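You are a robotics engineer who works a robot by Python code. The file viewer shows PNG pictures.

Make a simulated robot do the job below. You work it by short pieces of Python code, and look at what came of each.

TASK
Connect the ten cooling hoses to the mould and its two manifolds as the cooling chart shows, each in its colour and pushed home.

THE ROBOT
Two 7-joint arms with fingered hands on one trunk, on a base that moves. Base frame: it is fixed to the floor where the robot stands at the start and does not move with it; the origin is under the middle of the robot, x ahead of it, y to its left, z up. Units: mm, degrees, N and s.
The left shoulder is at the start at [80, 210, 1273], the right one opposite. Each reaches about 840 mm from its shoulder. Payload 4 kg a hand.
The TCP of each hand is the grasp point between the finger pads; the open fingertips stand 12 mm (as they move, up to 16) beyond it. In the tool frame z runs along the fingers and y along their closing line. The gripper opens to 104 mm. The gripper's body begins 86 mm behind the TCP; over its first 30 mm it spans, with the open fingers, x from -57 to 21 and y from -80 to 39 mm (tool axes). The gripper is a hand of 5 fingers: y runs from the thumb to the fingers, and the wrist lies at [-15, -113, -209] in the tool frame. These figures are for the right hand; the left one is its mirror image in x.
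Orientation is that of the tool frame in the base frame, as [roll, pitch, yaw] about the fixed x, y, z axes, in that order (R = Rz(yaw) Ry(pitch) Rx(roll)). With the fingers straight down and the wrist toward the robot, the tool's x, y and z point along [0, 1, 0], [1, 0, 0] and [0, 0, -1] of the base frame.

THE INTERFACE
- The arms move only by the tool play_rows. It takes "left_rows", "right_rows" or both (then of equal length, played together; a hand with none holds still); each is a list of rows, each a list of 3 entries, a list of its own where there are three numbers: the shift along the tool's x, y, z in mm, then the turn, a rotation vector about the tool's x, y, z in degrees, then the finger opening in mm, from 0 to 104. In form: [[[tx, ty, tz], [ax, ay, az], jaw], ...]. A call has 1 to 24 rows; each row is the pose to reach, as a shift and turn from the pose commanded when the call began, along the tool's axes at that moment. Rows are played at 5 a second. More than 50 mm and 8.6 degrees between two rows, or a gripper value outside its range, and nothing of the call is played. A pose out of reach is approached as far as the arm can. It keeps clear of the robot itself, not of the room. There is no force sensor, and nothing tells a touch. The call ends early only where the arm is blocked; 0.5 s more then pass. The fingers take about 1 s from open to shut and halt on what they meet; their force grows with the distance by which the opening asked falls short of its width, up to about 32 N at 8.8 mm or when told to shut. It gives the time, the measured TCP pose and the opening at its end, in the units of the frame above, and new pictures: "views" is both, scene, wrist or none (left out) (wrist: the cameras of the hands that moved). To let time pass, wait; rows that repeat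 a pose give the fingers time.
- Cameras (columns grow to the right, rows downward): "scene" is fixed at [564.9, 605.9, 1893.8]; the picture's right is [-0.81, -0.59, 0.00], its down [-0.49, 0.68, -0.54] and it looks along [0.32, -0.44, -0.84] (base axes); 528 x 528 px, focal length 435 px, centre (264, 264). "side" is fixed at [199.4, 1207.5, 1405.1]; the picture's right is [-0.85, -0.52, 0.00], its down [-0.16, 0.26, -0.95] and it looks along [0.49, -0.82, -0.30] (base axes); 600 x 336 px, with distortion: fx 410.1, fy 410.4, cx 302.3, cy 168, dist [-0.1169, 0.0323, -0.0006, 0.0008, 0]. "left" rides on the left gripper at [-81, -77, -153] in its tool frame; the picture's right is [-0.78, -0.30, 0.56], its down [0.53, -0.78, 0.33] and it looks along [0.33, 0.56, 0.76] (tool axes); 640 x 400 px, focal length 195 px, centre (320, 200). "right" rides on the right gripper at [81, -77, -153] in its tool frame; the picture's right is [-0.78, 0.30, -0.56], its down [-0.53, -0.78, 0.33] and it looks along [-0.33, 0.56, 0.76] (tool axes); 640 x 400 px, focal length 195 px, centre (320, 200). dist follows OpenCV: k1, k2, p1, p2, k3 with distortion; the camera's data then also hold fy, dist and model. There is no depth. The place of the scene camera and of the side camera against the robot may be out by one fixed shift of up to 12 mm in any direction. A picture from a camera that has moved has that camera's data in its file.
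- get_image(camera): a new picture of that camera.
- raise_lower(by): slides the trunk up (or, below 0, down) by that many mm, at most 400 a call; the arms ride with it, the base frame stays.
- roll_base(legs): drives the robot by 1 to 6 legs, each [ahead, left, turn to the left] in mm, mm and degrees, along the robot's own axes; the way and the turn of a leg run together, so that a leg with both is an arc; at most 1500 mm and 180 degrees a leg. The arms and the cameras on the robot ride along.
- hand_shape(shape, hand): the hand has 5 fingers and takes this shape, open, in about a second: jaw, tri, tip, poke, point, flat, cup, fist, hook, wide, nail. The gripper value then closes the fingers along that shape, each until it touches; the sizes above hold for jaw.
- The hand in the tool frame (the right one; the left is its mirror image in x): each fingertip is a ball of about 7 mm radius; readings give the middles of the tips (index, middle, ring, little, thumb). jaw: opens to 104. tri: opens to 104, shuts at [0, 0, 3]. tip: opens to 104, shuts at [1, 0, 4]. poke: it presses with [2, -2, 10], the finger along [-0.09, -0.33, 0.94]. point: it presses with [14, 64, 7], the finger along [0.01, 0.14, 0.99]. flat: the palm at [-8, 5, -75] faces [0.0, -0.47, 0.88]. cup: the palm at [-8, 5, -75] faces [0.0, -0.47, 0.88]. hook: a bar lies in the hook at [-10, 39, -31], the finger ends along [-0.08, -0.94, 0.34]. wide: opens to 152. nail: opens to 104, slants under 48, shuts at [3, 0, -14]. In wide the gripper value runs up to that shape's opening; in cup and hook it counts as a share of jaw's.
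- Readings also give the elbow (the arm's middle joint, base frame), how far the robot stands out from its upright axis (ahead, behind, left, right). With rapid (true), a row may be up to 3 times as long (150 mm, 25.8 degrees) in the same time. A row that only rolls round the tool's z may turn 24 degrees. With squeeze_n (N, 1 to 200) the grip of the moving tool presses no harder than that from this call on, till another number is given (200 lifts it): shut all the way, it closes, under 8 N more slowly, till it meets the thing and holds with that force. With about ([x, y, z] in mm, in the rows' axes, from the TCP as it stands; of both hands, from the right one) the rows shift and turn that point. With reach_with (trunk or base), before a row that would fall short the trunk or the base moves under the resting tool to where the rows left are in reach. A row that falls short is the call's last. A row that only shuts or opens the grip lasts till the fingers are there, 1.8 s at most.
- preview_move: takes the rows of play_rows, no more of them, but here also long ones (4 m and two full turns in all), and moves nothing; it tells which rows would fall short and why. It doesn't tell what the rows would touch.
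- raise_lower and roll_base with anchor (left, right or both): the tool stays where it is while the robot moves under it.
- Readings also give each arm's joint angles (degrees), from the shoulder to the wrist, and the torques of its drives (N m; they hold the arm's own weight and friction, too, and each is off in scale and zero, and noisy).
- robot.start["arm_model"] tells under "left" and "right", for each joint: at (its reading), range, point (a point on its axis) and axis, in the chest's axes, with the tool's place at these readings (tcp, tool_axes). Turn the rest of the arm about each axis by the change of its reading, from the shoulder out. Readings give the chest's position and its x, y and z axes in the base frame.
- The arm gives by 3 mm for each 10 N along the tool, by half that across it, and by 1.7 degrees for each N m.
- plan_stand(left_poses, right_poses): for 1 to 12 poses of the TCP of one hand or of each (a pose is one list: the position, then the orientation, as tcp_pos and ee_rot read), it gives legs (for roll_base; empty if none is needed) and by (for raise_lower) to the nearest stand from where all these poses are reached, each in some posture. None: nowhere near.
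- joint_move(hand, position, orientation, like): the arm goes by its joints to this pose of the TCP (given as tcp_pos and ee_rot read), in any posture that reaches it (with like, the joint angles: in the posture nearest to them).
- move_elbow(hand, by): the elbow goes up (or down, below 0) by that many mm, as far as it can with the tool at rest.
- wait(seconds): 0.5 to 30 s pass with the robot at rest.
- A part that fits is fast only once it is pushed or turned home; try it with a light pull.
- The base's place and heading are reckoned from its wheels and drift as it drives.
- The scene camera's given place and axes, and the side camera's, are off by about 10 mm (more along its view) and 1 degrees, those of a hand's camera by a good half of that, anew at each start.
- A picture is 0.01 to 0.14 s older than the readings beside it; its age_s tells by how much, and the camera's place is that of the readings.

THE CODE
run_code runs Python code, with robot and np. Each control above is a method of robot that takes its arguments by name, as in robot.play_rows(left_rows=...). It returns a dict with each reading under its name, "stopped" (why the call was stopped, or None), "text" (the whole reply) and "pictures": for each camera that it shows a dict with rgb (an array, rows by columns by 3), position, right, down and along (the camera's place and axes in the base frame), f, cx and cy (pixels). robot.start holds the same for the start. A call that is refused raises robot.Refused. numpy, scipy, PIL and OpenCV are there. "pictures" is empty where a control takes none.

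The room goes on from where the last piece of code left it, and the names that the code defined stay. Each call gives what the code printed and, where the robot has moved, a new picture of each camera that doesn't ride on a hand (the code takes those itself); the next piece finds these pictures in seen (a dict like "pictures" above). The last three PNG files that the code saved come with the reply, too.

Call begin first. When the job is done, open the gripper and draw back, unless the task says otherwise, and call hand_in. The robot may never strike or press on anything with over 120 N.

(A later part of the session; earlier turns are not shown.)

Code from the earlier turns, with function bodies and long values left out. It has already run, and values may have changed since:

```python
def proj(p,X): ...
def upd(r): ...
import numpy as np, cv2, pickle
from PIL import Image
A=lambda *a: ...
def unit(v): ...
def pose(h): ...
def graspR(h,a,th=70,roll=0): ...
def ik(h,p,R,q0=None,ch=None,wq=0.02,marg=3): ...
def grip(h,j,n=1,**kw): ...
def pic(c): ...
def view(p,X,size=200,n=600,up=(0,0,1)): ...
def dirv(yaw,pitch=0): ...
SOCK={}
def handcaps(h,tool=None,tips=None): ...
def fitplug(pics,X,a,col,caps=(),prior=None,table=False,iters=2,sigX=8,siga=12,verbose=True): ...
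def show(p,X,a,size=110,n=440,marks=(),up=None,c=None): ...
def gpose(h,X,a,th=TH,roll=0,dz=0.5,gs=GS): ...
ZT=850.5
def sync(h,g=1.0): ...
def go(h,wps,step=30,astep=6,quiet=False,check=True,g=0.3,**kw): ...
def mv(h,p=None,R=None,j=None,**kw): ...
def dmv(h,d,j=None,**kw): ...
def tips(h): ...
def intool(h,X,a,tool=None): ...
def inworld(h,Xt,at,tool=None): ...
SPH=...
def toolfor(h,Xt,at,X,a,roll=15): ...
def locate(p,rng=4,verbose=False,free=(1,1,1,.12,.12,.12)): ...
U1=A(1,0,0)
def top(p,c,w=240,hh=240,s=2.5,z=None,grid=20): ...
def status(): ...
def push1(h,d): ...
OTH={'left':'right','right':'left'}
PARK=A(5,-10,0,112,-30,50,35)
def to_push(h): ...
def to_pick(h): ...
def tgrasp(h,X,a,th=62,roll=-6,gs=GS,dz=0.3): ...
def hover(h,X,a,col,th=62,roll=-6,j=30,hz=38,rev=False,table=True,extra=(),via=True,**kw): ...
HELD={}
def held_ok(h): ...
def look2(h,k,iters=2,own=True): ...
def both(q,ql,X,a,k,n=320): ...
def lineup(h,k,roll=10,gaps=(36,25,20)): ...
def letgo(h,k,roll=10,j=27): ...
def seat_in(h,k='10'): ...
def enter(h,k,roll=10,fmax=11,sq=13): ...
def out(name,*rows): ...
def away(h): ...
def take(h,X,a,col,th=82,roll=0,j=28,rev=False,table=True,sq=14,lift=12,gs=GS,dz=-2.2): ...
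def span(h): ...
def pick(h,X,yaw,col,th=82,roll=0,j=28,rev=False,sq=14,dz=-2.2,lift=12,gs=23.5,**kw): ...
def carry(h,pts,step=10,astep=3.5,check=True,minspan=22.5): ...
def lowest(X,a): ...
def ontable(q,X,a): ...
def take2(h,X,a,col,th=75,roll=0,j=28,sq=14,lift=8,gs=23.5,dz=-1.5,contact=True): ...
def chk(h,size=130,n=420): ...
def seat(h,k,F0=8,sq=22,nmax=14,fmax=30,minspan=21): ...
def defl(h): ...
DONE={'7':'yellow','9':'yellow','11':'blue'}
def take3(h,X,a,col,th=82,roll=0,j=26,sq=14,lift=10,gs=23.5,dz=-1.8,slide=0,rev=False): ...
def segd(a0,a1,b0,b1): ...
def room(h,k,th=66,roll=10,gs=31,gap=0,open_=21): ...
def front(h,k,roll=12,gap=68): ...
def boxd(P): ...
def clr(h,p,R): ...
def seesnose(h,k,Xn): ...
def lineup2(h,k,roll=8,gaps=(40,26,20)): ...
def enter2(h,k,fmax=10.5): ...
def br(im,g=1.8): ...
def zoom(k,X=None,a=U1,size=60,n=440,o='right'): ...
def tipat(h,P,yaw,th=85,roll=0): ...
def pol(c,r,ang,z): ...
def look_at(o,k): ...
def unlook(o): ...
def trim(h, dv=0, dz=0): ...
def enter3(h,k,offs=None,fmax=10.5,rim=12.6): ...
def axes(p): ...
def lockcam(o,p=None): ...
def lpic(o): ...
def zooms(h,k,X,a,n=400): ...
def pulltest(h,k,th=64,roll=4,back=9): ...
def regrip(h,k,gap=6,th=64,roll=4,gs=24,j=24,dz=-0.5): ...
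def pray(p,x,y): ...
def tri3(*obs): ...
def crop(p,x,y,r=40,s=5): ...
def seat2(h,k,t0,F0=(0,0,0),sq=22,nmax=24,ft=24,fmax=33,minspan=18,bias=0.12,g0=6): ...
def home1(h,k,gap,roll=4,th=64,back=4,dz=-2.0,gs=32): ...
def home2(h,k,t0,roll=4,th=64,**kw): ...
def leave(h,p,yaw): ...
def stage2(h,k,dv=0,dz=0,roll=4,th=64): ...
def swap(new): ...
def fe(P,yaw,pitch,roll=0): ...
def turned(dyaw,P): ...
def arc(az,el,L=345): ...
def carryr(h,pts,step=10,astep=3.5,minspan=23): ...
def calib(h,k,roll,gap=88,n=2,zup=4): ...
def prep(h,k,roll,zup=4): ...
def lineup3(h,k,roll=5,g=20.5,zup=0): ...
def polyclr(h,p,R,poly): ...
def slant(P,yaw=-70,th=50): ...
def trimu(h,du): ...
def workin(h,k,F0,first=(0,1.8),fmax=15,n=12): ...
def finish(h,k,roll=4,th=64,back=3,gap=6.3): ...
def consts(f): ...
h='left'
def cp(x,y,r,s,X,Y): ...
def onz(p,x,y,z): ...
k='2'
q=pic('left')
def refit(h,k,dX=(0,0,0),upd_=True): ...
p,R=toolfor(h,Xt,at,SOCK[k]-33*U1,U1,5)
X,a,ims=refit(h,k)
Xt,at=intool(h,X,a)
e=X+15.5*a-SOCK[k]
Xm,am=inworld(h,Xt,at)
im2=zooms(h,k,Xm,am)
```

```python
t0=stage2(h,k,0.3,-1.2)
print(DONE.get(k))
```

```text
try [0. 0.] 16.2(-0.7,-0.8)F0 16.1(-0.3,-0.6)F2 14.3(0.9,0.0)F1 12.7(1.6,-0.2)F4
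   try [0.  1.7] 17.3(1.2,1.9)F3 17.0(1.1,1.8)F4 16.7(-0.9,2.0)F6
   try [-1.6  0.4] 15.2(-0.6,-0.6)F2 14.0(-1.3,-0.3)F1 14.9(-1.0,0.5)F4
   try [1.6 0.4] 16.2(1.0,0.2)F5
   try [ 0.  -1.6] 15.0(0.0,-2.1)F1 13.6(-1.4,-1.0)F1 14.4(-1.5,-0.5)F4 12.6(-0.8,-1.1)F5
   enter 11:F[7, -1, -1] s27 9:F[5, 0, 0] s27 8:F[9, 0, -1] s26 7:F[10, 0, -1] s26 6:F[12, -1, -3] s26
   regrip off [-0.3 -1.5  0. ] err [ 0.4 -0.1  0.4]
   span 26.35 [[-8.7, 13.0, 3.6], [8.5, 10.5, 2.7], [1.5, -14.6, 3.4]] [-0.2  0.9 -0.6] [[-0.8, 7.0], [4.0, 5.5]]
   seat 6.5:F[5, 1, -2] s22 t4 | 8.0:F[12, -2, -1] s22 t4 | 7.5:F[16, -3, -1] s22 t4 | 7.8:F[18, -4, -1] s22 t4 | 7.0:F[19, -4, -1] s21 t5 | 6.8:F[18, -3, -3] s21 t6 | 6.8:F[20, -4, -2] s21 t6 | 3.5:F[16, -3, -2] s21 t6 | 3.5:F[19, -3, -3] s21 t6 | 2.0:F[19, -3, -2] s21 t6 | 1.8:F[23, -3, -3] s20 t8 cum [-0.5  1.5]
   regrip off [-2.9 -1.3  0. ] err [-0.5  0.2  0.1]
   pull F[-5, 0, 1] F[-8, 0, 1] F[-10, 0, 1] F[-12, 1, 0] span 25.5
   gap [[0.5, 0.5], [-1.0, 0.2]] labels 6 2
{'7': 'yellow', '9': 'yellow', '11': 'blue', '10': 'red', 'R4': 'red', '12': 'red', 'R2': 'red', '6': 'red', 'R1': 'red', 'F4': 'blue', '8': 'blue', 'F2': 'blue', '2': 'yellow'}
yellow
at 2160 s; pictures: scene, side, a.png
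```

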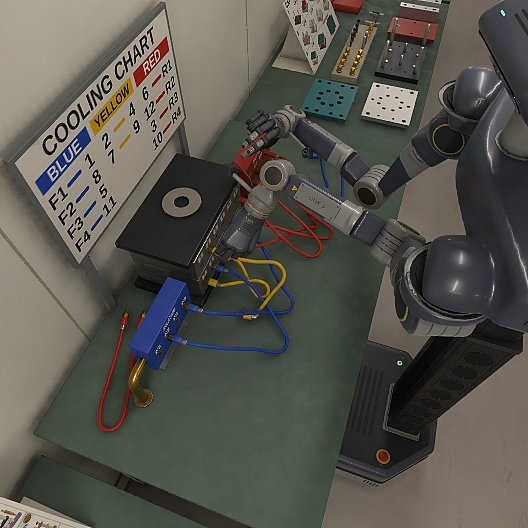

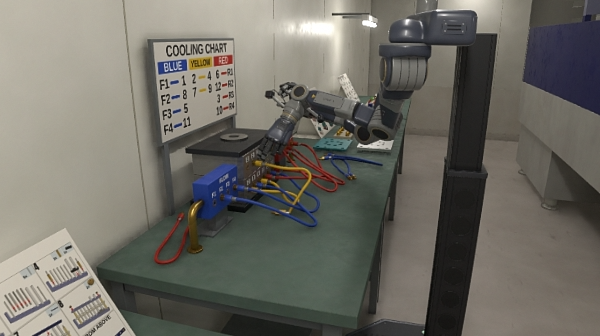

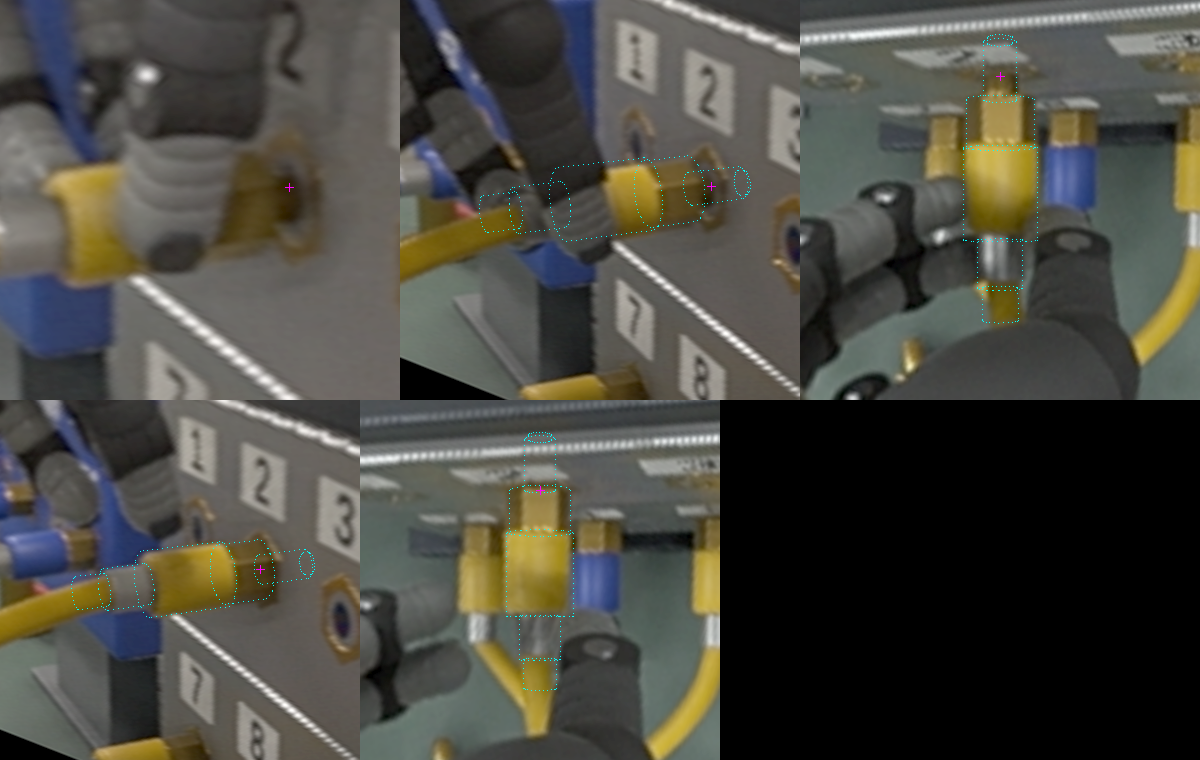

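```python
leave(h,(925,-20,1075),0)
q=locate(pic(h)); ps=pic('scene'); pd=pic('side')
out('a.png',[top(q,(920,-40),240,240,2.2),top(ps,(920,-40),240,240,2.2)],[crop(pd,280,200,45,5)])
status()
```

```text
right [ 704.  -654.7 1387.2] q [ 71.  -5.   3. 122.  -9.  40.  33.] elbow [ 543.7 -307.1 1038.7]
left [ 924.1  -20.6 1075.4] q [-78.  53.  66.  97. -88. -95.  82.] elbow [ 587.9 -168.2 1146.4]
at 2165 s; pictures: scene, side, a.png
```

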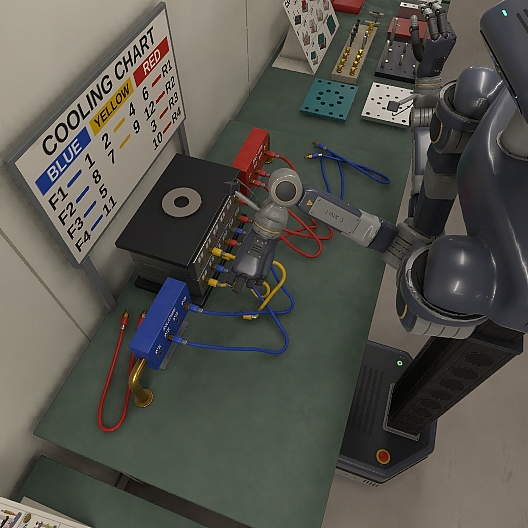

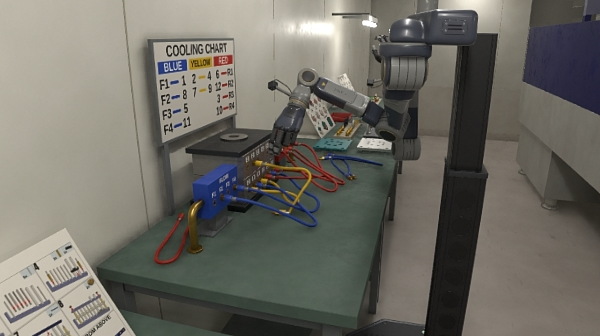

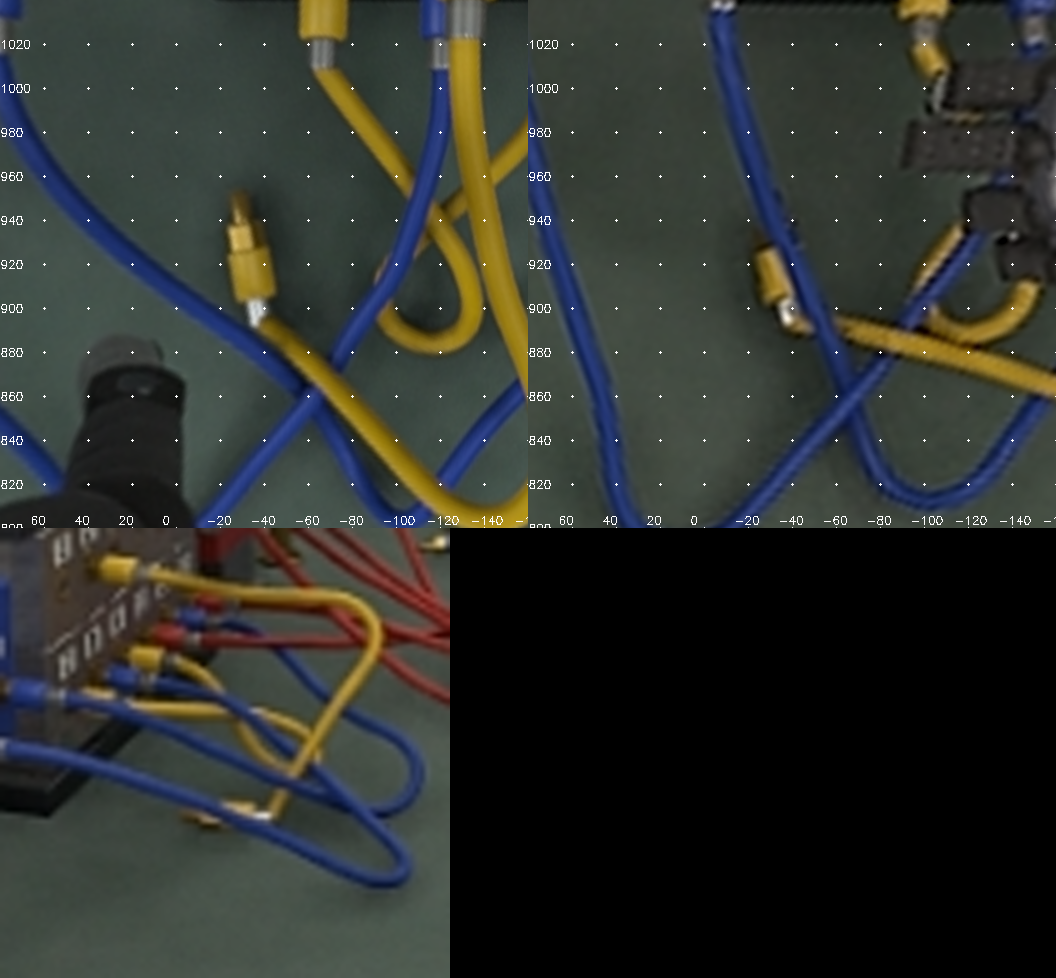

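```python
def tp(c,w,hh,s,X,Y,z=None):  # point of a top() picture -> bench point
    return A(c[0]+hh/2-Y/s, c[1]+w/2-X/s, ZT+9.25 if z is None else z)
def ptri(*obs):
    M=np.zeros((3,3)); b=np.zeros(3)
    for o,P in obs:
        d=unit(P-o); N=np.eye(3)-np.outer(d,d); M+=N; b+=N@o
    return np.linalg.solve(M,b)
oq=pray(q,320,200)[0]; os_=pray(ps,200,200)[0]
print(oq,os_)
def curve(o1,pts1,o2,pts2):
    # for each point seen from o1 find the closest ray on the polyline from o2
    P2=np.vstack([np.linspace(pts2[i],pts2[i+1],40) for i in range(len(pts2)-1)])
    res=[]
    for P in pts1:
        d1=unit(P-o1); best=min(P2,key=lambda Q_:abs(np.dot(unit(np.cross(d1,Q_-o2)),o2-o1)))
        res.append(ptri((o1,P),(o2,best)))
    return np.array(res)
T_=lambda X,Y: tp((920,-40),240,240,2.2,X,Y)
blue=curve(oq,[T_(20,140),T_(75,225),T_(160,290),T_(240,340),T_(310,395),T_(350,460)],os_,[T_(x-528,y) for x,y in [(722,20),(740,100),(775,210),(815,310),(848,385),(875,460),(910,500)]])
print(blue.round(0))
print(tri3((pd,*cp(280,200,45,5,378,630-528)),(q,*proj(q,T_(480,515))[:2])))
X,a=fitplug([q],A(938,-30,ZT+9.25),dirv(8),'yellow',caps=handcaps(h),table=True)[:2]
```

```text
[ 966.9  -89.2 1237.7] [ 681.7  451.1 1899.3]
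[[974.  29. 957.]
 [945.  15. 946.]
 [918.  -8. 921.]
 [892. -34. 893.]
 [863. -62. 868.]
 [830. -79. 858.]]
(array([ 844.4, -127.4,  970.5]), [8.5, 8.5])
plug [938.9 -30.6 859.8] yaw 10.7 pitch 0.0 cost 53.8
at 2165 s; pictures: none, as the robot has not moved
```

```python
yel=np.array([[1047,-117.4,996],[1000,-117.4,996],[930,-120,990],[870,-130,985],[844,-127,970],[865,-85,915],[893,-39,862]],float)
y7=np.array([[1047,-71.5,916],[1000,-71.5,916],[950,-105,905]],float)
f4=np.array([[1047,37.4,961],[1000,37.4,961]],float)
print(SPH if not isinstance(SPH,dict) else SPH.keys())
for th in [70,77,85]:
  for roll in [-8,0,8]:
    for du in [0,35]:
        p,R=gpose(h,X+du*a,a,th,roll)
        print(th,roll,du,'yel',np.round(polyclr(h,p,R,yel[:5]),0),'leg',np.round(polyclr(h,p,R,yel[4:]),0),'blue',np.round(polyclr(h,p,R,blue),0),'y7',np.round(polyclr(h,p,R,y7),0),'f4',np.round(polyclr(h,p,R,f4),0), 'ik',ik(h,p,R)[1].round(1))
```

```text
[[   8.   20.    3.   10.]
 [  -8.   20.    3.   10.]
 [   0.  -20.    3.   10.]
 [   0.  -35.  -25.   12.]
 [   0.  -38.  -55.   17.]
 [   0.  -38.  -80.   20.]
 [   8.   33.  -37.   11.]
 [  -8.   39.  -30.   11.]
 [ -30.   10.  -45.   22.]
 [ -50.   24.  -68.   12.]
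 [ -40.   20.  -68.   16.]
 [ -15.  -10.  -90.   30.]
 [ -15.  -45. -112.   32.]
 [ -15.  -70. -150.   42.]
 [ -15. -113. -209.   50.]
 [  81.  -77. -153.   24.]
 [  40.  -95. -180.   18.]]
70 -8 0 yel -42.0 leg -17.0 blue -11.0 y7 27.0 f4 102.0 ik 0.0
70 -8 35 yel -45.0 leg 7.0 blue -19.0 y7 6.0 f4 74.0 ik 0.0
70 0 0 yel -27.0 leg -11.0 blue -10.0 y7 32.0 f4 103.0 ik 0.0
70 0 35 yel -29.0 leg 8.0 blue -20.0 y7 14.0 f4 75.0 ik 0.0
70 8 0 yel -6.0 leg 3.0 blue -7.0 y7 37.0 f4 105.0 ik 0.0
70 8 35 yel -7.0 leg 9.0 blue -18.0 y7 22.0 f4 77.0 ik 0.0
77 -8 0 yel -38.0 leg -1.0 blue -11.0 y7 22.0 f4 98.0 ik 0.0
77 -8 35 yel -41.0 leg 13.0 blue -17.0 y7 4.0 f4 70.0 ik 0.0
77 0 0 yel -23.0 leg 3.0 blue -10.0 y7 28.0 f4 99.0 ik 0.0
77 0 35 yel -24.0 leg 14.0 blue -20.0 y7 12.0 f4 71.0 ik 0.0
77 8 0 yel -2.0 leg 7.0 blue -8.0 y7 35.0 f4 100.0 ik 0.0
77 8 35 yel -3.0 leg 15.0 blue -20.0 y7 20.0 f4 74.0 ik 0.0
85 -8 0 yel -34.0 leg 3.0 blue -10.0 y7 16.0 f4 93.0 ik 0.0
85 -8 35 yel -38.0 leg 20.0 blue -13.0 y7 0.0 f4 67.0 ik 0.0
85 0 0 yel -19.0 leg 7.0 blue -11.0 y7 24.0 f4 94.0 ik 0.0
85 0 35 yel -21.0 leg 22.0 blue -17.0 y7 8.0 f4 68.0 ik 0.0
85 8 0 yel 1.0 leg 10.0 blue -10.0 y7 32.0 f4 94.0 ik 0.0
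85 8 35 yel 1.0 leg 23.0 blue -19.0 y7 17.0 f4 63.0 ik 0.0
at 2165 s; pictures: none, as the robot has not moved
```

```python
p,R=gpose(h,X,a,77,10)
go(h,[(p+38*a+A(0,0,130),R,24),(p+38*a+A(0,0,22),R,24)],step=12,quiet=True)
q=locate(pic(h)); ps=pic('scene')
X,a=fitplug([q],X,a,'yellow',caps=handcaps(h),table=True)[:2]
i1=show(q,X,a,size=130)
p,R=gpose(h,X,a,77,10)
go(h,[(p+A(0,0,18),R,26)],step=8,quiet=True)
q=locate(pic(h)); ps=pic('scene')
X,a=fitplug([q],X,a,'yellow',caps=handcaps(h),table=True)[:2]
out('a.png',[i1,show(q,X,a,size=130),crop(ps,250,305,44,5)])
```

```text
plug [940.  -40.1 859.7] yaw 12.5 pitch -0.0 cost 84.8
plug [ 885.5 -114.7  862.2] yaw -92.4 pitch 5.3 cost 1441.3
at 2173 s; pictures: scene, side, a.png
```

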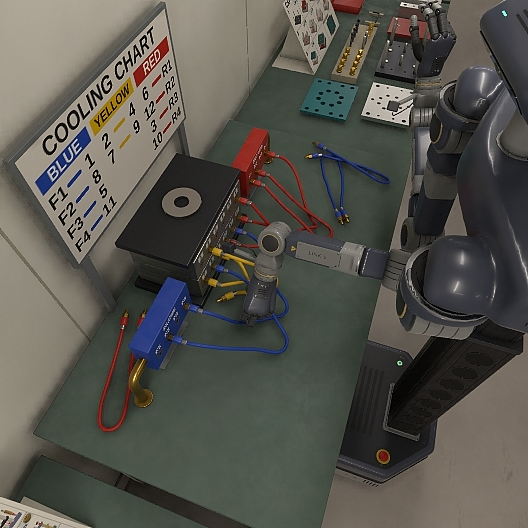

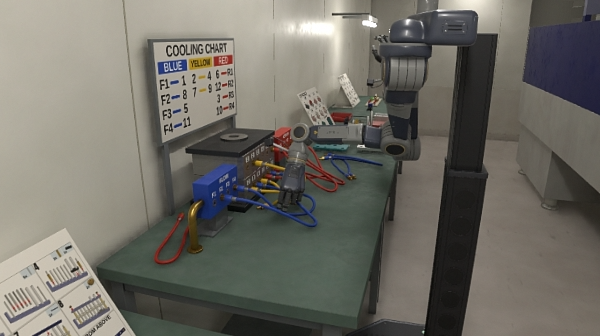

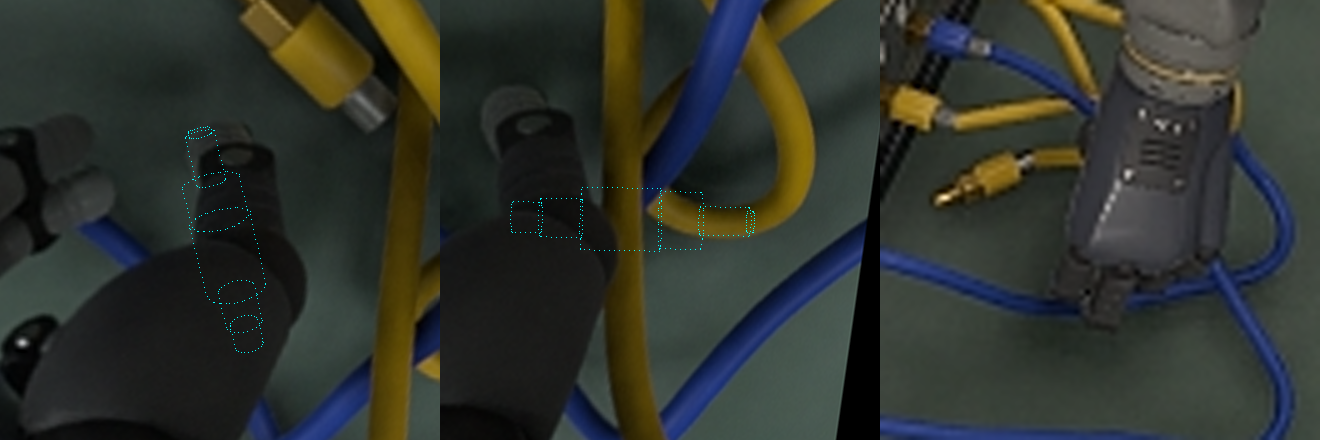

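```python
p0,R=pose(h)[:2]
go(h,[(p0+A(15,0,60),R,24),(A(925,10,1040),R,24)],step=10,quiet=True)
q=locate(pic(h)); ps=pic('scene'); pd=pic('side')
out('a.png',[top(q,(950,-50),240,240,2.2),top(ps,(950,-50),240,240,2.2)],[crop(pd,270,195,45,5)])
```

```text
at 2177 s; pictures: scene, side, a.png
```

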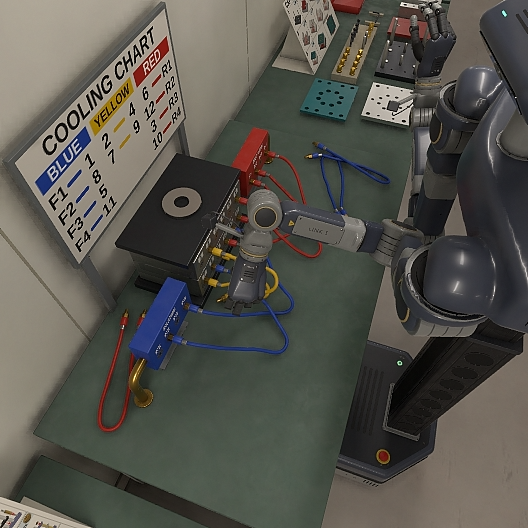

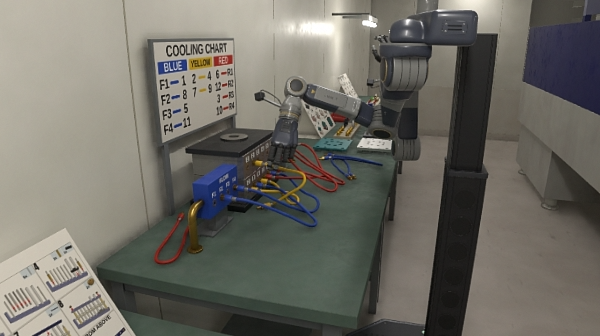

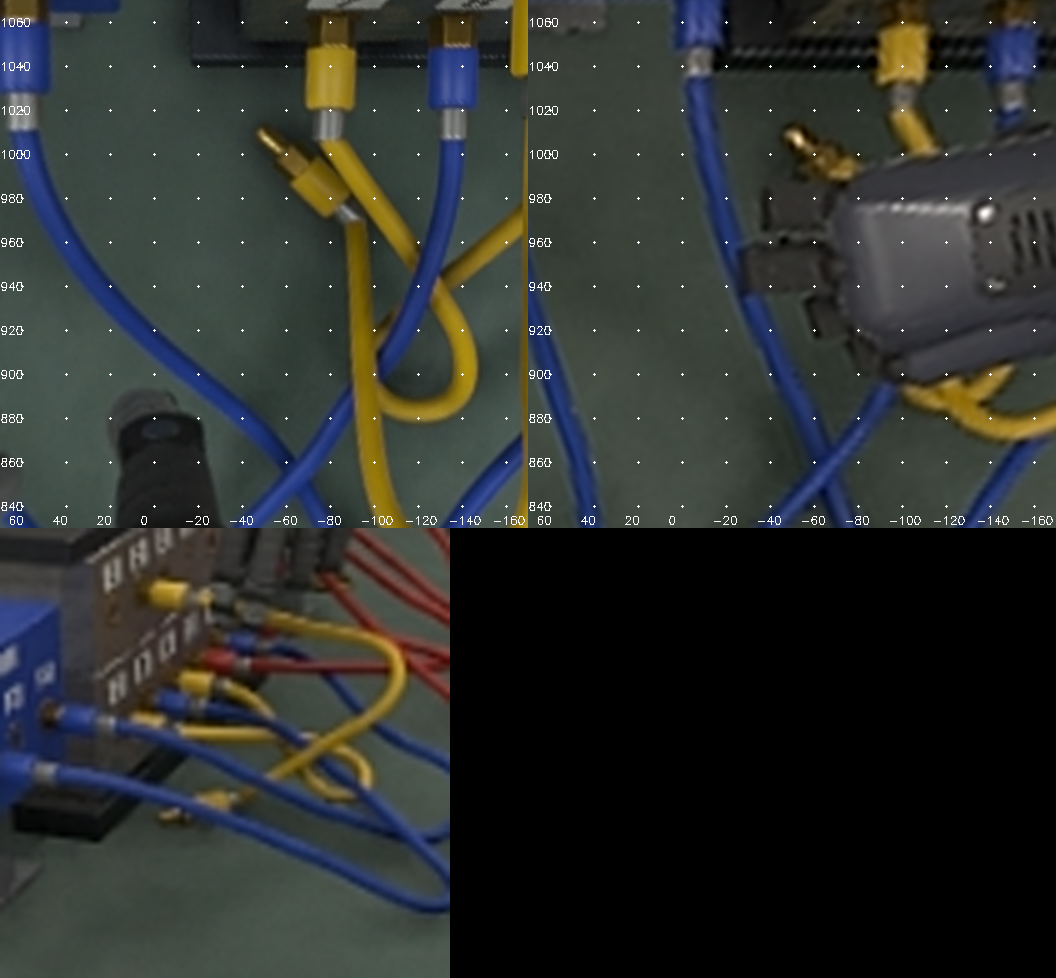

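```python
qL=q
mv(h,A(880,120,1150),graspR(h,dirv(-20),76,0),24,quiet=True)
h=swap('right')
ps=pic('scene'); pd=pic('side')
out('a.png',[top(qL,(930,-110),260,260,2.2),top(ps,(930,-110),260,260,2.2)])
```

```text
Traceback (most recent call last):
  File "code260", line 3, in <module>
    h=swap('right')
  File "code190", line 4, in swap
    to_push(old); away(old); to_push(new); to_pick(new); status()
    ~~~~~~~^^^^^
Refused: it found no way there; nothing moved
at 2180 s; pictures: scene, side
```

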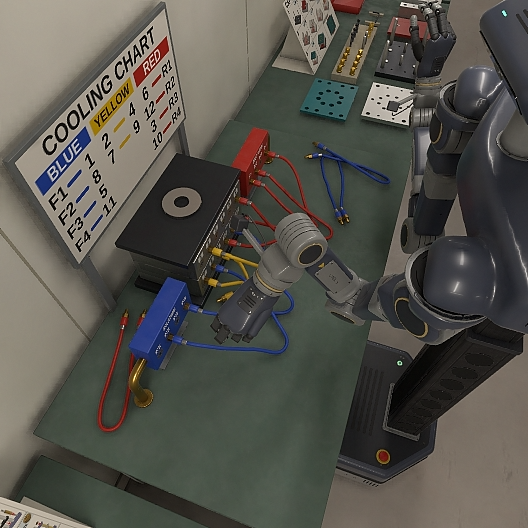

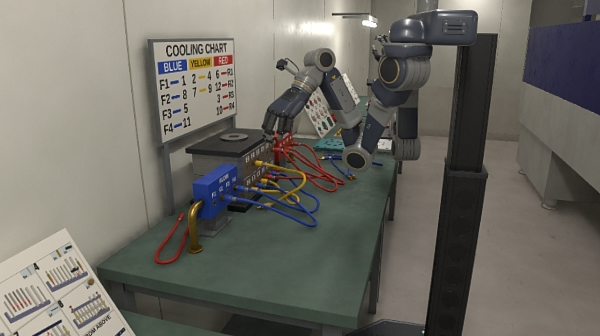

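```python
status(); print(PARK)
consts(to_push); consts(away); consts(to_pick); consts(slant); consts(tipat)
mv('left',A(900,130,1250),graspR('left',dirv(-50),76,0),24,quiet=True)
status()
```

```text
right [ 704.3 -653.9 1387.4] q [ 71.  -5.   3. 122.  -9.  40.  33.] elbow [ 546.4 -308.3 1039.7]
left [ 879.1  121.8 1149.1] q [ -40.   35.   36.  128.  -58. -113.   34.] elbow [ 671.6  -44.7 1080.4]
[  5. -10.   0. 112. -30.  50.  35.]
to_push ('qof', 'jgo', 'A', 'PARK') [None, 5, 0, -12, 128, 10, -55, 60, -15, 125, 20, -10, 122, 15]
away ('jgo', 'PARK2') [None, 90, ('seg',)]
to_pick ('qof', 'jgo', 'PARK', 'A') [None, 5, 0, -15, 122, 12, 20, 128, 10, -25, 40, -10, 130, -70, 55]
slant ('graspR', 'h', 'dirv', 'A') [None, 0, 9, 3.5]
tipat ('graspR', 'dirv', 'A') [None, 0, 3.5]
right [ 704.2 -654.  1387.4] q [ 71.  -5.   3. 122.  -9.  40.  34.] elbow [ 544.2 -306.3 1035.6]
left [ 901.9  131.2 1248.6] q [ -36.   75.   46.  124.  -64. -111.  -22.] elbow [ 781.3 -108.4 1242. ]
at 2181 s; pictures: scene, side
```

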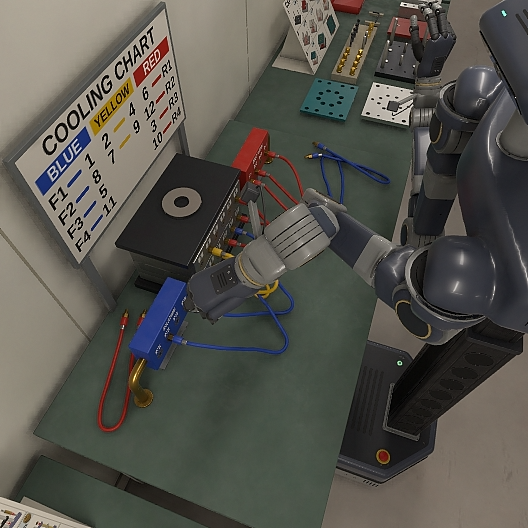

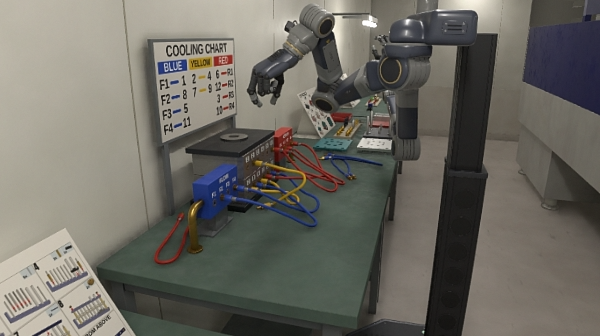

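```python
upd(robot.move_elbow(hand='left',by=-220)); status()
try:
    h=swap('right')
except Exception as e:
    print('ERR',e); status()
ps=pic('scene'); pd=pic('side')
out('a.png',[top(qL,(930,-110),260,260,2.2),top(ps,(930,-110),260,260,2.2)])
```

```text
right [ 704.1 -652.9 1388.8] q [ 71.  -5.   3. 122.  -9.  40.  34.] elbow [ 544.2 -306.3 1035.6]
left [ 901.   131.8 1248.6] q [ -32.   71.   43.  124.  -61. -115.  -19.] elbow [ 784.6  -93.1 1222.3]
!! jmove left None 0.4 [-56.  77.  83. 126. -36. -53. -32.] [-14.  30.  21. 126. -25. -85.  20.]
ERR it found no way there; nothing moved
right [ 704.9 -654.6 1389. ] q [ 71.  -6.   3. 121.  -9.  41.  33.] elbow [ 546.  -305.3 1038. ]
left [ 986.1  168.1 1218.7] q [-56.  77.  83. 126. -36. -53. -32.] elbow [ 702.6 -187.3 1264.3]
at 2185 s; pictures: scene, side, a.png
```

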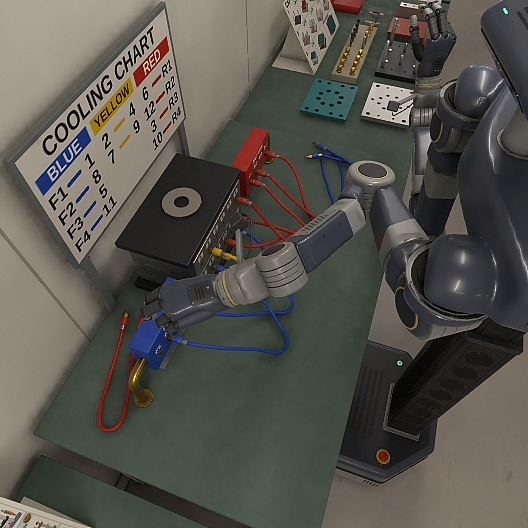

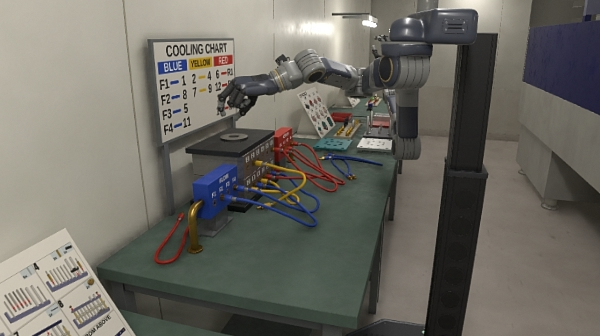

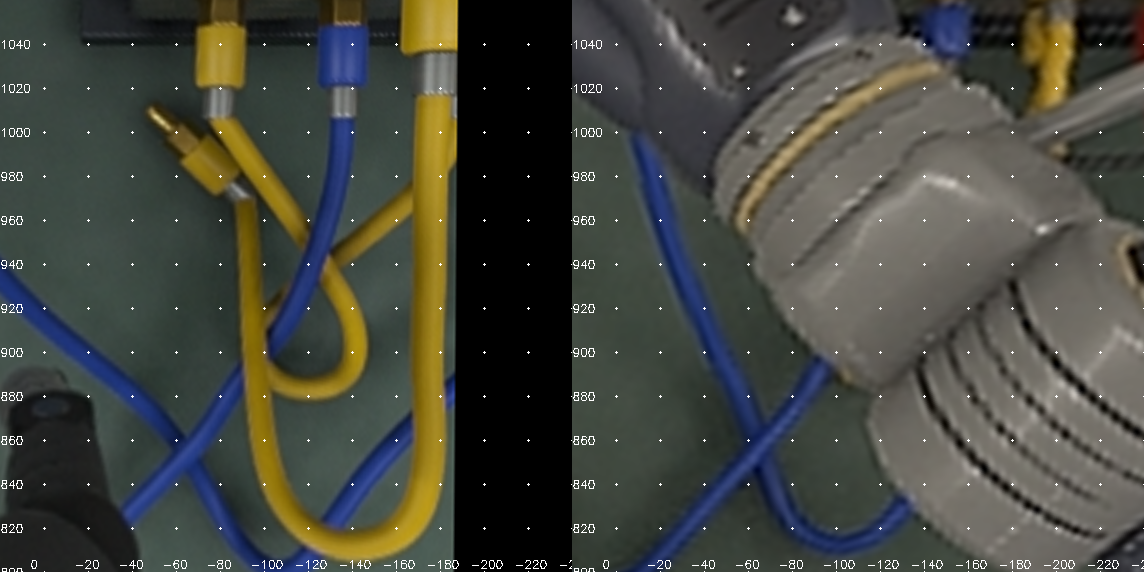

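```python
print([ (j['range']) for j in robot.start['arm_model']['left']['joints']] if 'joints' in robot.start['arm_model']['left'] else robot.start['arm_model']['left'].keys())
sync('left')
r=robot.move_elbow(hand='left',by=-250); upd(r); print(r['text'][:300]); status()
```

```text
dict_keys(['at', 'range', 'point', 'axis', 'slides', 'tcp', 'tool_axes'])
clock: 2186.7
left_tcp_pos: [949.2, 389.5, 1218.0]
left_ee_rot: [151.2, 17.5, 137.9]
left_gripper_width: 22.5
left_shape: tri
left_fingertips: [[-8.0, 19.3, 4.9], [9.6, 18.3, 4.3], [25.7, -6.5, -54.5], [36.7, -8.0, -62.3], [-0.3, -19.2, 3.3]]
left_joint angles: [-12.1, 29.4, 19.9, 125.7, -24.8, -85.
right [ 703.8 -652.8 1388.2] q [ 71.  -5.   3. 122.  -9.  40.  34.] elbow [ 543.5 -308.  1037.6]
left [ 987.   169.4 1218. ] q [-12.  29.  20. 126. -25. -85.  21.] elbow [ 679.4   33.3 1061.7]
at 2187 s; pictures: scene, side
```

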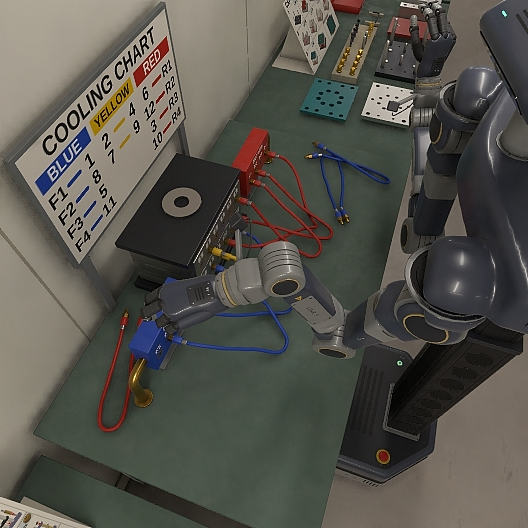

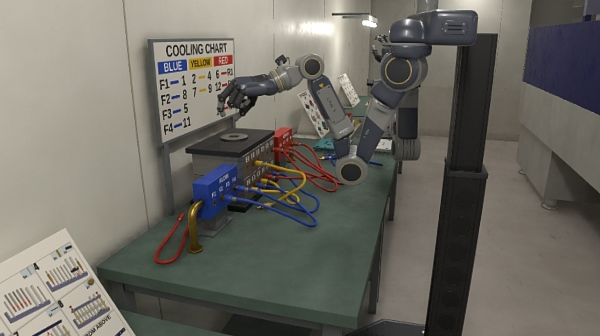

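```python
print(robot.start['arm_model']['left']['range'])
try:
    h=swap('right')
except Exception as e:
    print('ERR',e); status()
ps=pic('scene'); pd=pic('side')
out('a.png',[top(qL,(930,-110),260,260,2.2),top(ps,(930,-110),260,260,2.2)])
```

```text
[[-107.0, 107.0], [-66.0, 124.0], [-147.0, 147.0], [2.0, 147.0], [-164.0, 164.0], [-115.0, 115.0], [-172.0, 172.0]]
right [ 914.1 -389.  1052.6] q [ 13. -10.   3. 130.   5. -70.  54.] elbow [ 489.3 -334.3 1040.1]
left [ 693.8  371.1 1391.3] q [ 65.  -5.   8. 122.  -8.  40.  33.] elbow [ 541.    24.4 1035.5]
at 2205 s; pictures: scene, side, a.png
```

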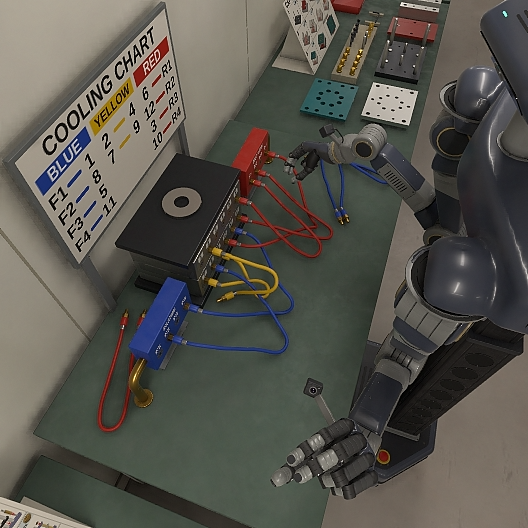

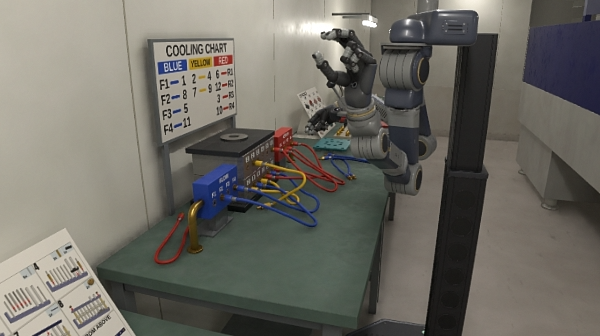

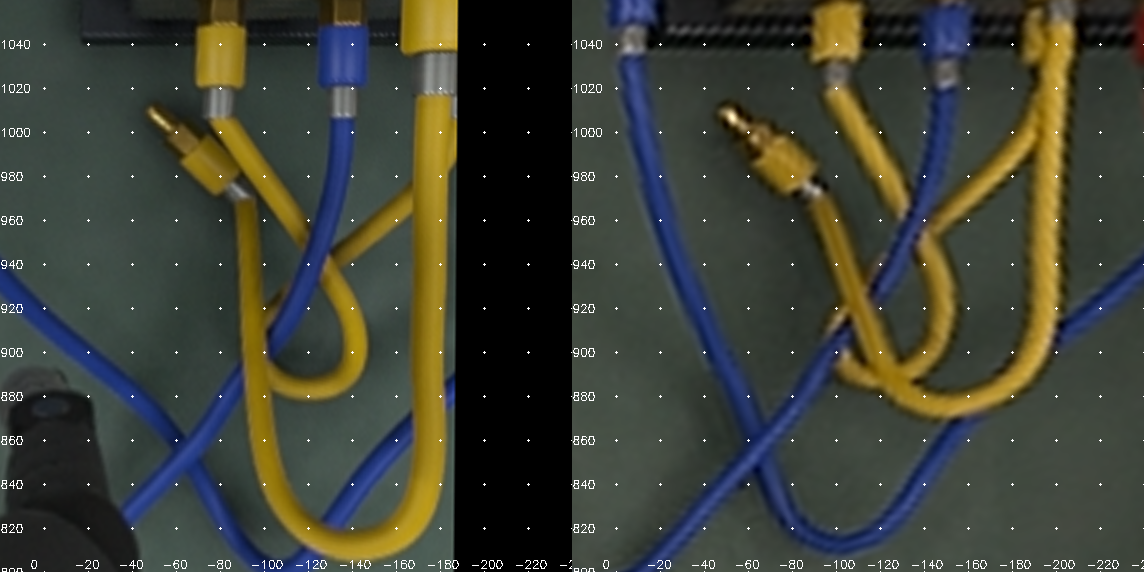

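```python
T_=lambda X,Y: tp((930,-110),260,260,2.2,X,Y)
oq=pray(qL,320,200)[0]
L1=[(243,200),(247,270),(252,350),(260,430),(275,495),(310,535),(360,545),(410,522),(428,450),(430,350),(430,220),(432,110)]
L2=[(820,195),(840,255),(865,325),(890,375),(920,400),(960,406),(1005,395),(1035,360),(1047,300),(1050,200),(1053,100),(1060,20)]
P1=[T_(*x) for x in L1]; P2=[T_(x-572,y) for x,y in L2]
c1=curve(oq,P1[:6],os_,P2[:6]); c2=curve(oq,P1[7:],os_,P2[5:])
print(c1.round(0)); print(c2.round(0))
for yaw in [60,80]:
    r=slant(A(885,-115,912),yaw,50); print(r[0].round(0),ik(h,*r[:2])[1].round(1),ik(h,*r[:2])[0].round(0), r[1][:,2].round(2))
```

```text
[[969. -89. 867.]
 [940. -87. 886.]
 [911. -85. 906.]
 [886. -83. 926.]
 [868. -85. 941.]
 [860. -94. 952.]]
[[ 885. -108.  999.]
 [ 878. -147.  922.]
 [ 928. -121.  981.]
 [ 967. -118.  988.]
 [ 998. -114. 1000.]]
[ 880. -123.  909.] 0.0 [ -5. -14. -32. 101. -38. -44.  95.] [ 0.3  0.6 -0.8]
[ 883. -124.  909.] 0.0 [ -6. -13. -17. 101.   5. -37.  44.] [ 0.1  0.6 -0.8]
at 2205 s; pictures: none, as the robot has not moved
```

```python
def sl(P,j=0,yaw=80,th=42):
    p,R=slant(P,yaw,th); return (p,R,j)
go(h,[sl(A(880,-260,1060)),sl(A(897,-175,985)),sl(A(899,-112,920))],step=14,quiet=True)
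ps=pic('scene'); i1=crop(ps,250,280,50,4)
go(h,[sl(A(899,-30,920))],step=6,quiet=True)
ps=pic('scene'); i2=crop(ps,250,280,50,4)
go(h,[sl(A(899,-112,922)),sl(A(890,-200,1010)),sl(A(880,-250,1060))],step=8,quiet=True)
ps=pic('scene'); i3=crop(ps,250,280,50,4)
out('a.png',[i1,i2,i3])
```

```text
at 2222 s; pictures: scene, side, a.png
```

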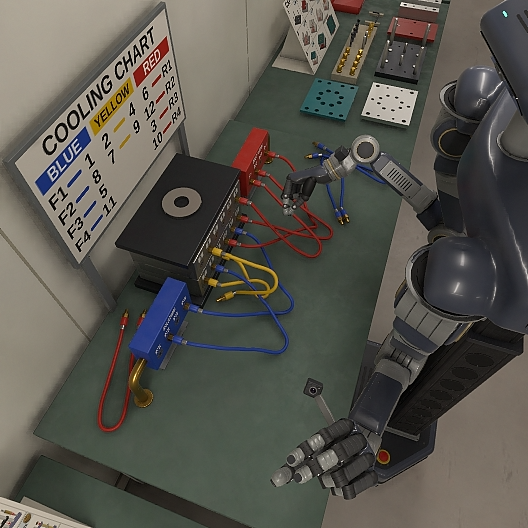

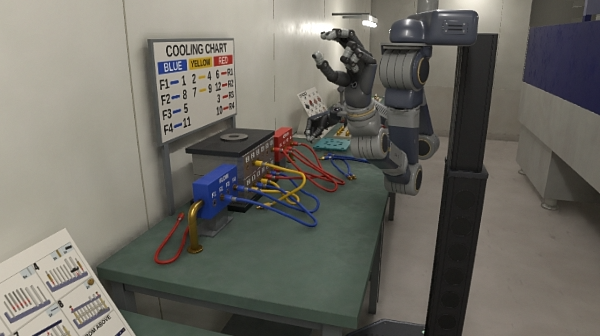

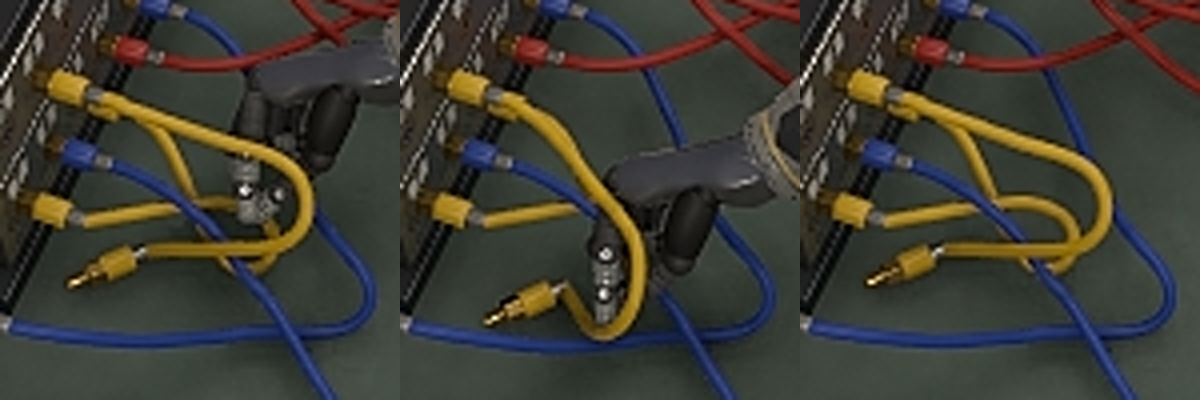

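```python
mv('right',A(900,-370,1080),graspR('right',dirv(30),76,0),24,quiet=True)
h=swap('left')
ps=pic('scene')
out('a.png',[top(ps,(930,-110),260,260,2.2)])
Pl=A(936,-87,889); d=unit(A(0.83,-0.06,-0.55))
b8=np.array([[1000,-117.4,916],[965,-116,912],[935,-108,903],[905,-90,892],[865,-60,877]],float)
y7=np.array([[1047,-71.5,916],[1000,-71.5,916],[950,-105,905],[920,-122,895]],float)
yel=np.array([[1047,-117.4,996],[1000,-117.4,996],[928,-121,985],[885,-118,980],[860,-100,960]],float)
for th in [90,105]:
  for roll in [20,30,40]:
    R=graspR(h,d,th,roll); p=Pl-R@A(0,0,3.5)
    print(th,roll,R[:,2].round(2),[round(float(polyclr(h,p,R,x))) for x in (yel,y7,b8,blue,f4)],min(clr(h,p,R)),ik(h,p,R)[1].round(1),ik(h,p,R)[0].round(0))
```

```text
right [ 702.9 -653.9 1389.8] q [ 66.  -5.   8. 122.  -8.  40.  33.] elbow [ 544.6 -307.9 1037.3]
left [ 909.2  109.7 1053.1] q [ 12. -10.   3. 130.   5. -70.  54.] elbow [ 488.6   51.7 1044.3]
90 20 [-0.5 -0.3 -0.8] [-13, -8, -7, 23, 72] -24.0 0.1 [ -21.   57.   -3.   18.   -4. -111.  102.]
90 30 [-0.5 -0.5 -0.7] [8, -9, -8, 19, 57] -24.0 0.1 [ -14.   54.  -17.   25.   17. -112.  104.]
90 40 [-0.5 -0.6 -0.6] [29, -9, -8, 8, 44] -24.0 0.0 [ -10.   50.  -12.   30.   19. -112.  103.]
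105 20 [-0.7 -0.3 -0.6] [-28, -8, -12, 30, 68] -46.0 29.7 [ -21.   63.   -3.    5.   -3. -111.   94.]
105 30 [-0.7 -0.4 -0.6] [-6, -9, -8, 21, 54] -44.0 23.4 [ -17.   63.    0.    5.    1. -110.   92.]
105 40 [-0.7 -0.6 -0.5] [20, -9, -8, 7, 41] -48.0 18.3 [ -13.   62.    4.    5.    5. -108.   89.]
at 2244 s; pictures: scene, side, a.png
```

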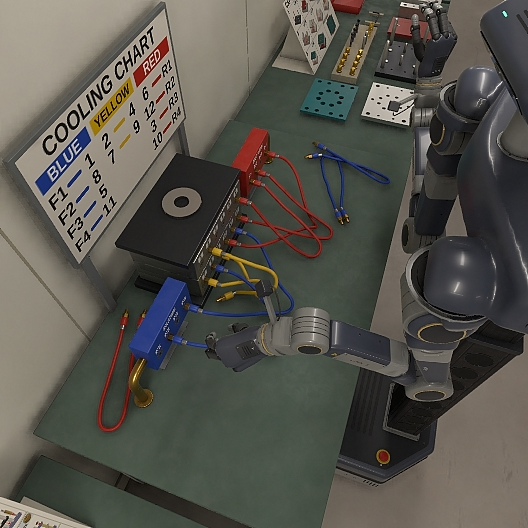

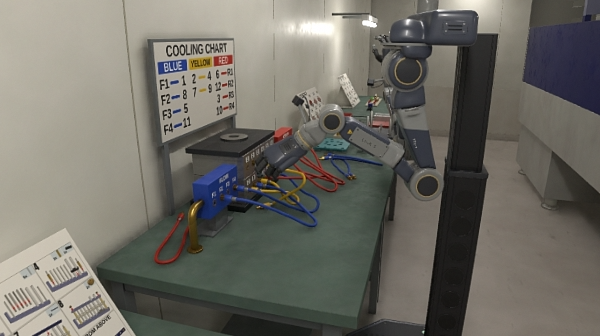

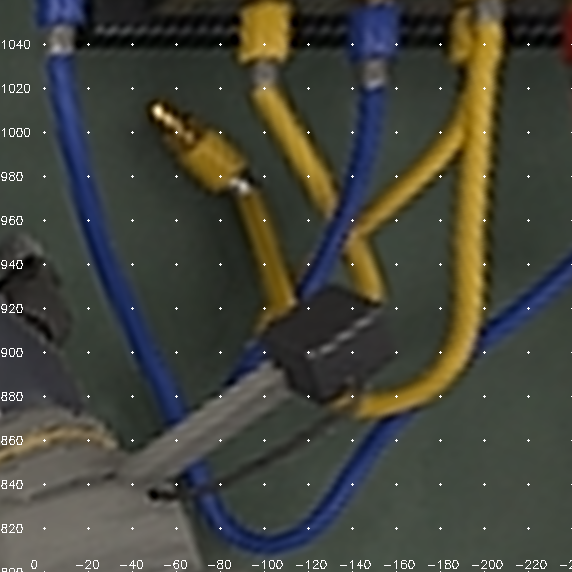

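```python
Pl=A(942,-87,885)
R=graspR(h,dirv(0),82,28); p=Pl-R@A(0,0,3.5)
print([round(float(polyclr(h,p,R,x))) for x in (yel,y7,b8,blue,f4)],min(clr(h,p,R)),ik(h,p,R))
mv(h,A(900,20,1090),R,24,quiet=True)
upd(robot.hand_shape(shape='tip',hand=h)); grip(h,20)
go(h,[(p-130*R[:,2],R,20),(p-45*R[:,2],R,20)],step=12,quiet=True)
q=locate(pic(h)); ps=pic('scene'); print(tips(h)); status()
def mark(q,P,size=120,n=480,pts=()):
    v=view(q,P,size,n,up=(1,0,0)); im=Image.fromarray(v['rgb']); dr=ImageDraw.Draw(im)
    for Q_ in pts:
        x,y=proj(v,Q_)[:2]; dr.ellipse([x-3,y-3,x+3,y+3],outline=(255,0,255))
    return np.array(im)
from PIL import Image, ImageDraw
out('a.png',[br(mark(q,Pl,pts=[Pl,*c1]),1.3),crop(ps,240,285,40,6)])
```

```text
[13, -7, -5, 8, 89] 20.0 (array([-20.3,  20.7,  -6.4,  80.1,  -8.9, -98.9, 118.6]), np.float64(0.016623999727123282))
[[-0.6, 17.0, 3.5], [9.2, -3.2, -46.7], [0.2, -17.9, 3.1]]
right [ 702.1 -653.4 1390.2] q [ 66.  -5.   8. 122.  -8.  40.  34.] elbow [ 544.6 -307.9 1037.3]
left [936.2 -64.6 926.9] q [-73.  48.  84.  89. -55. -85.  81.] elbow [ 600.  -148.2 1129.9]
at 2256 s; pictures: scene, side, a.png
```

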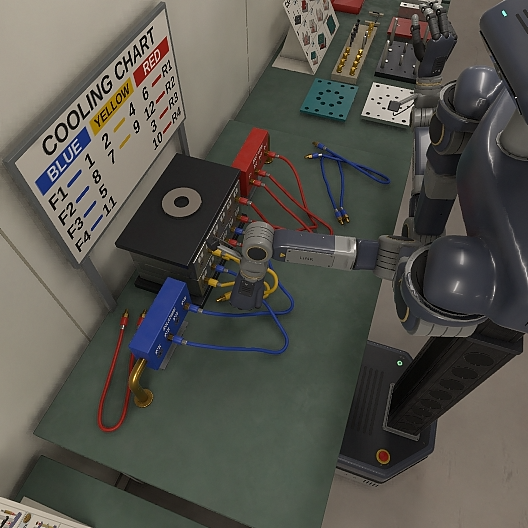

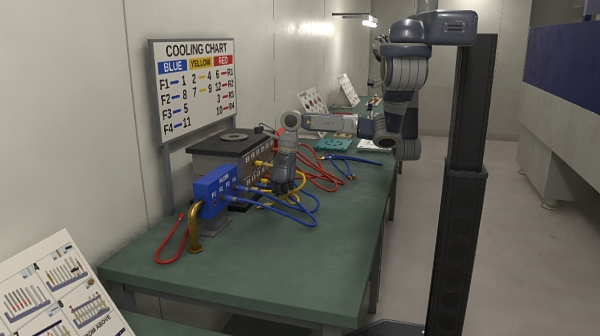

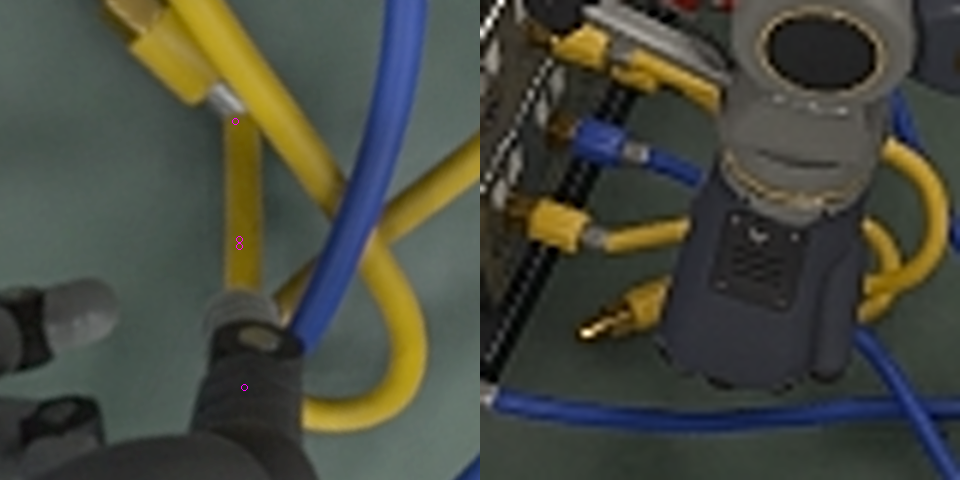

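```python
Pl=A(944,-88,883); p=Pl-R@A(0,0,2.5)
go(h,[(p,R,18)],step=6,quiet=True)
q=locate(pic(h)); i1=br(mark(q,Pl,pts=[Pl]),1.3)
grip(h,0,n=3,squeeze_n=8)
print(tips(h))
q=locate(pic(h)); i2=br(mark(q,Pl,pts=[Pl]),1.3)
out('a.png',[i1,i2])
```

```text
[[-0.9, 6.4, 5.5], [8.2, -2.0, -50.0], [-0.1, -9.0, 3.2]]
at 2260 s; pictures: scene, side, a.png
```

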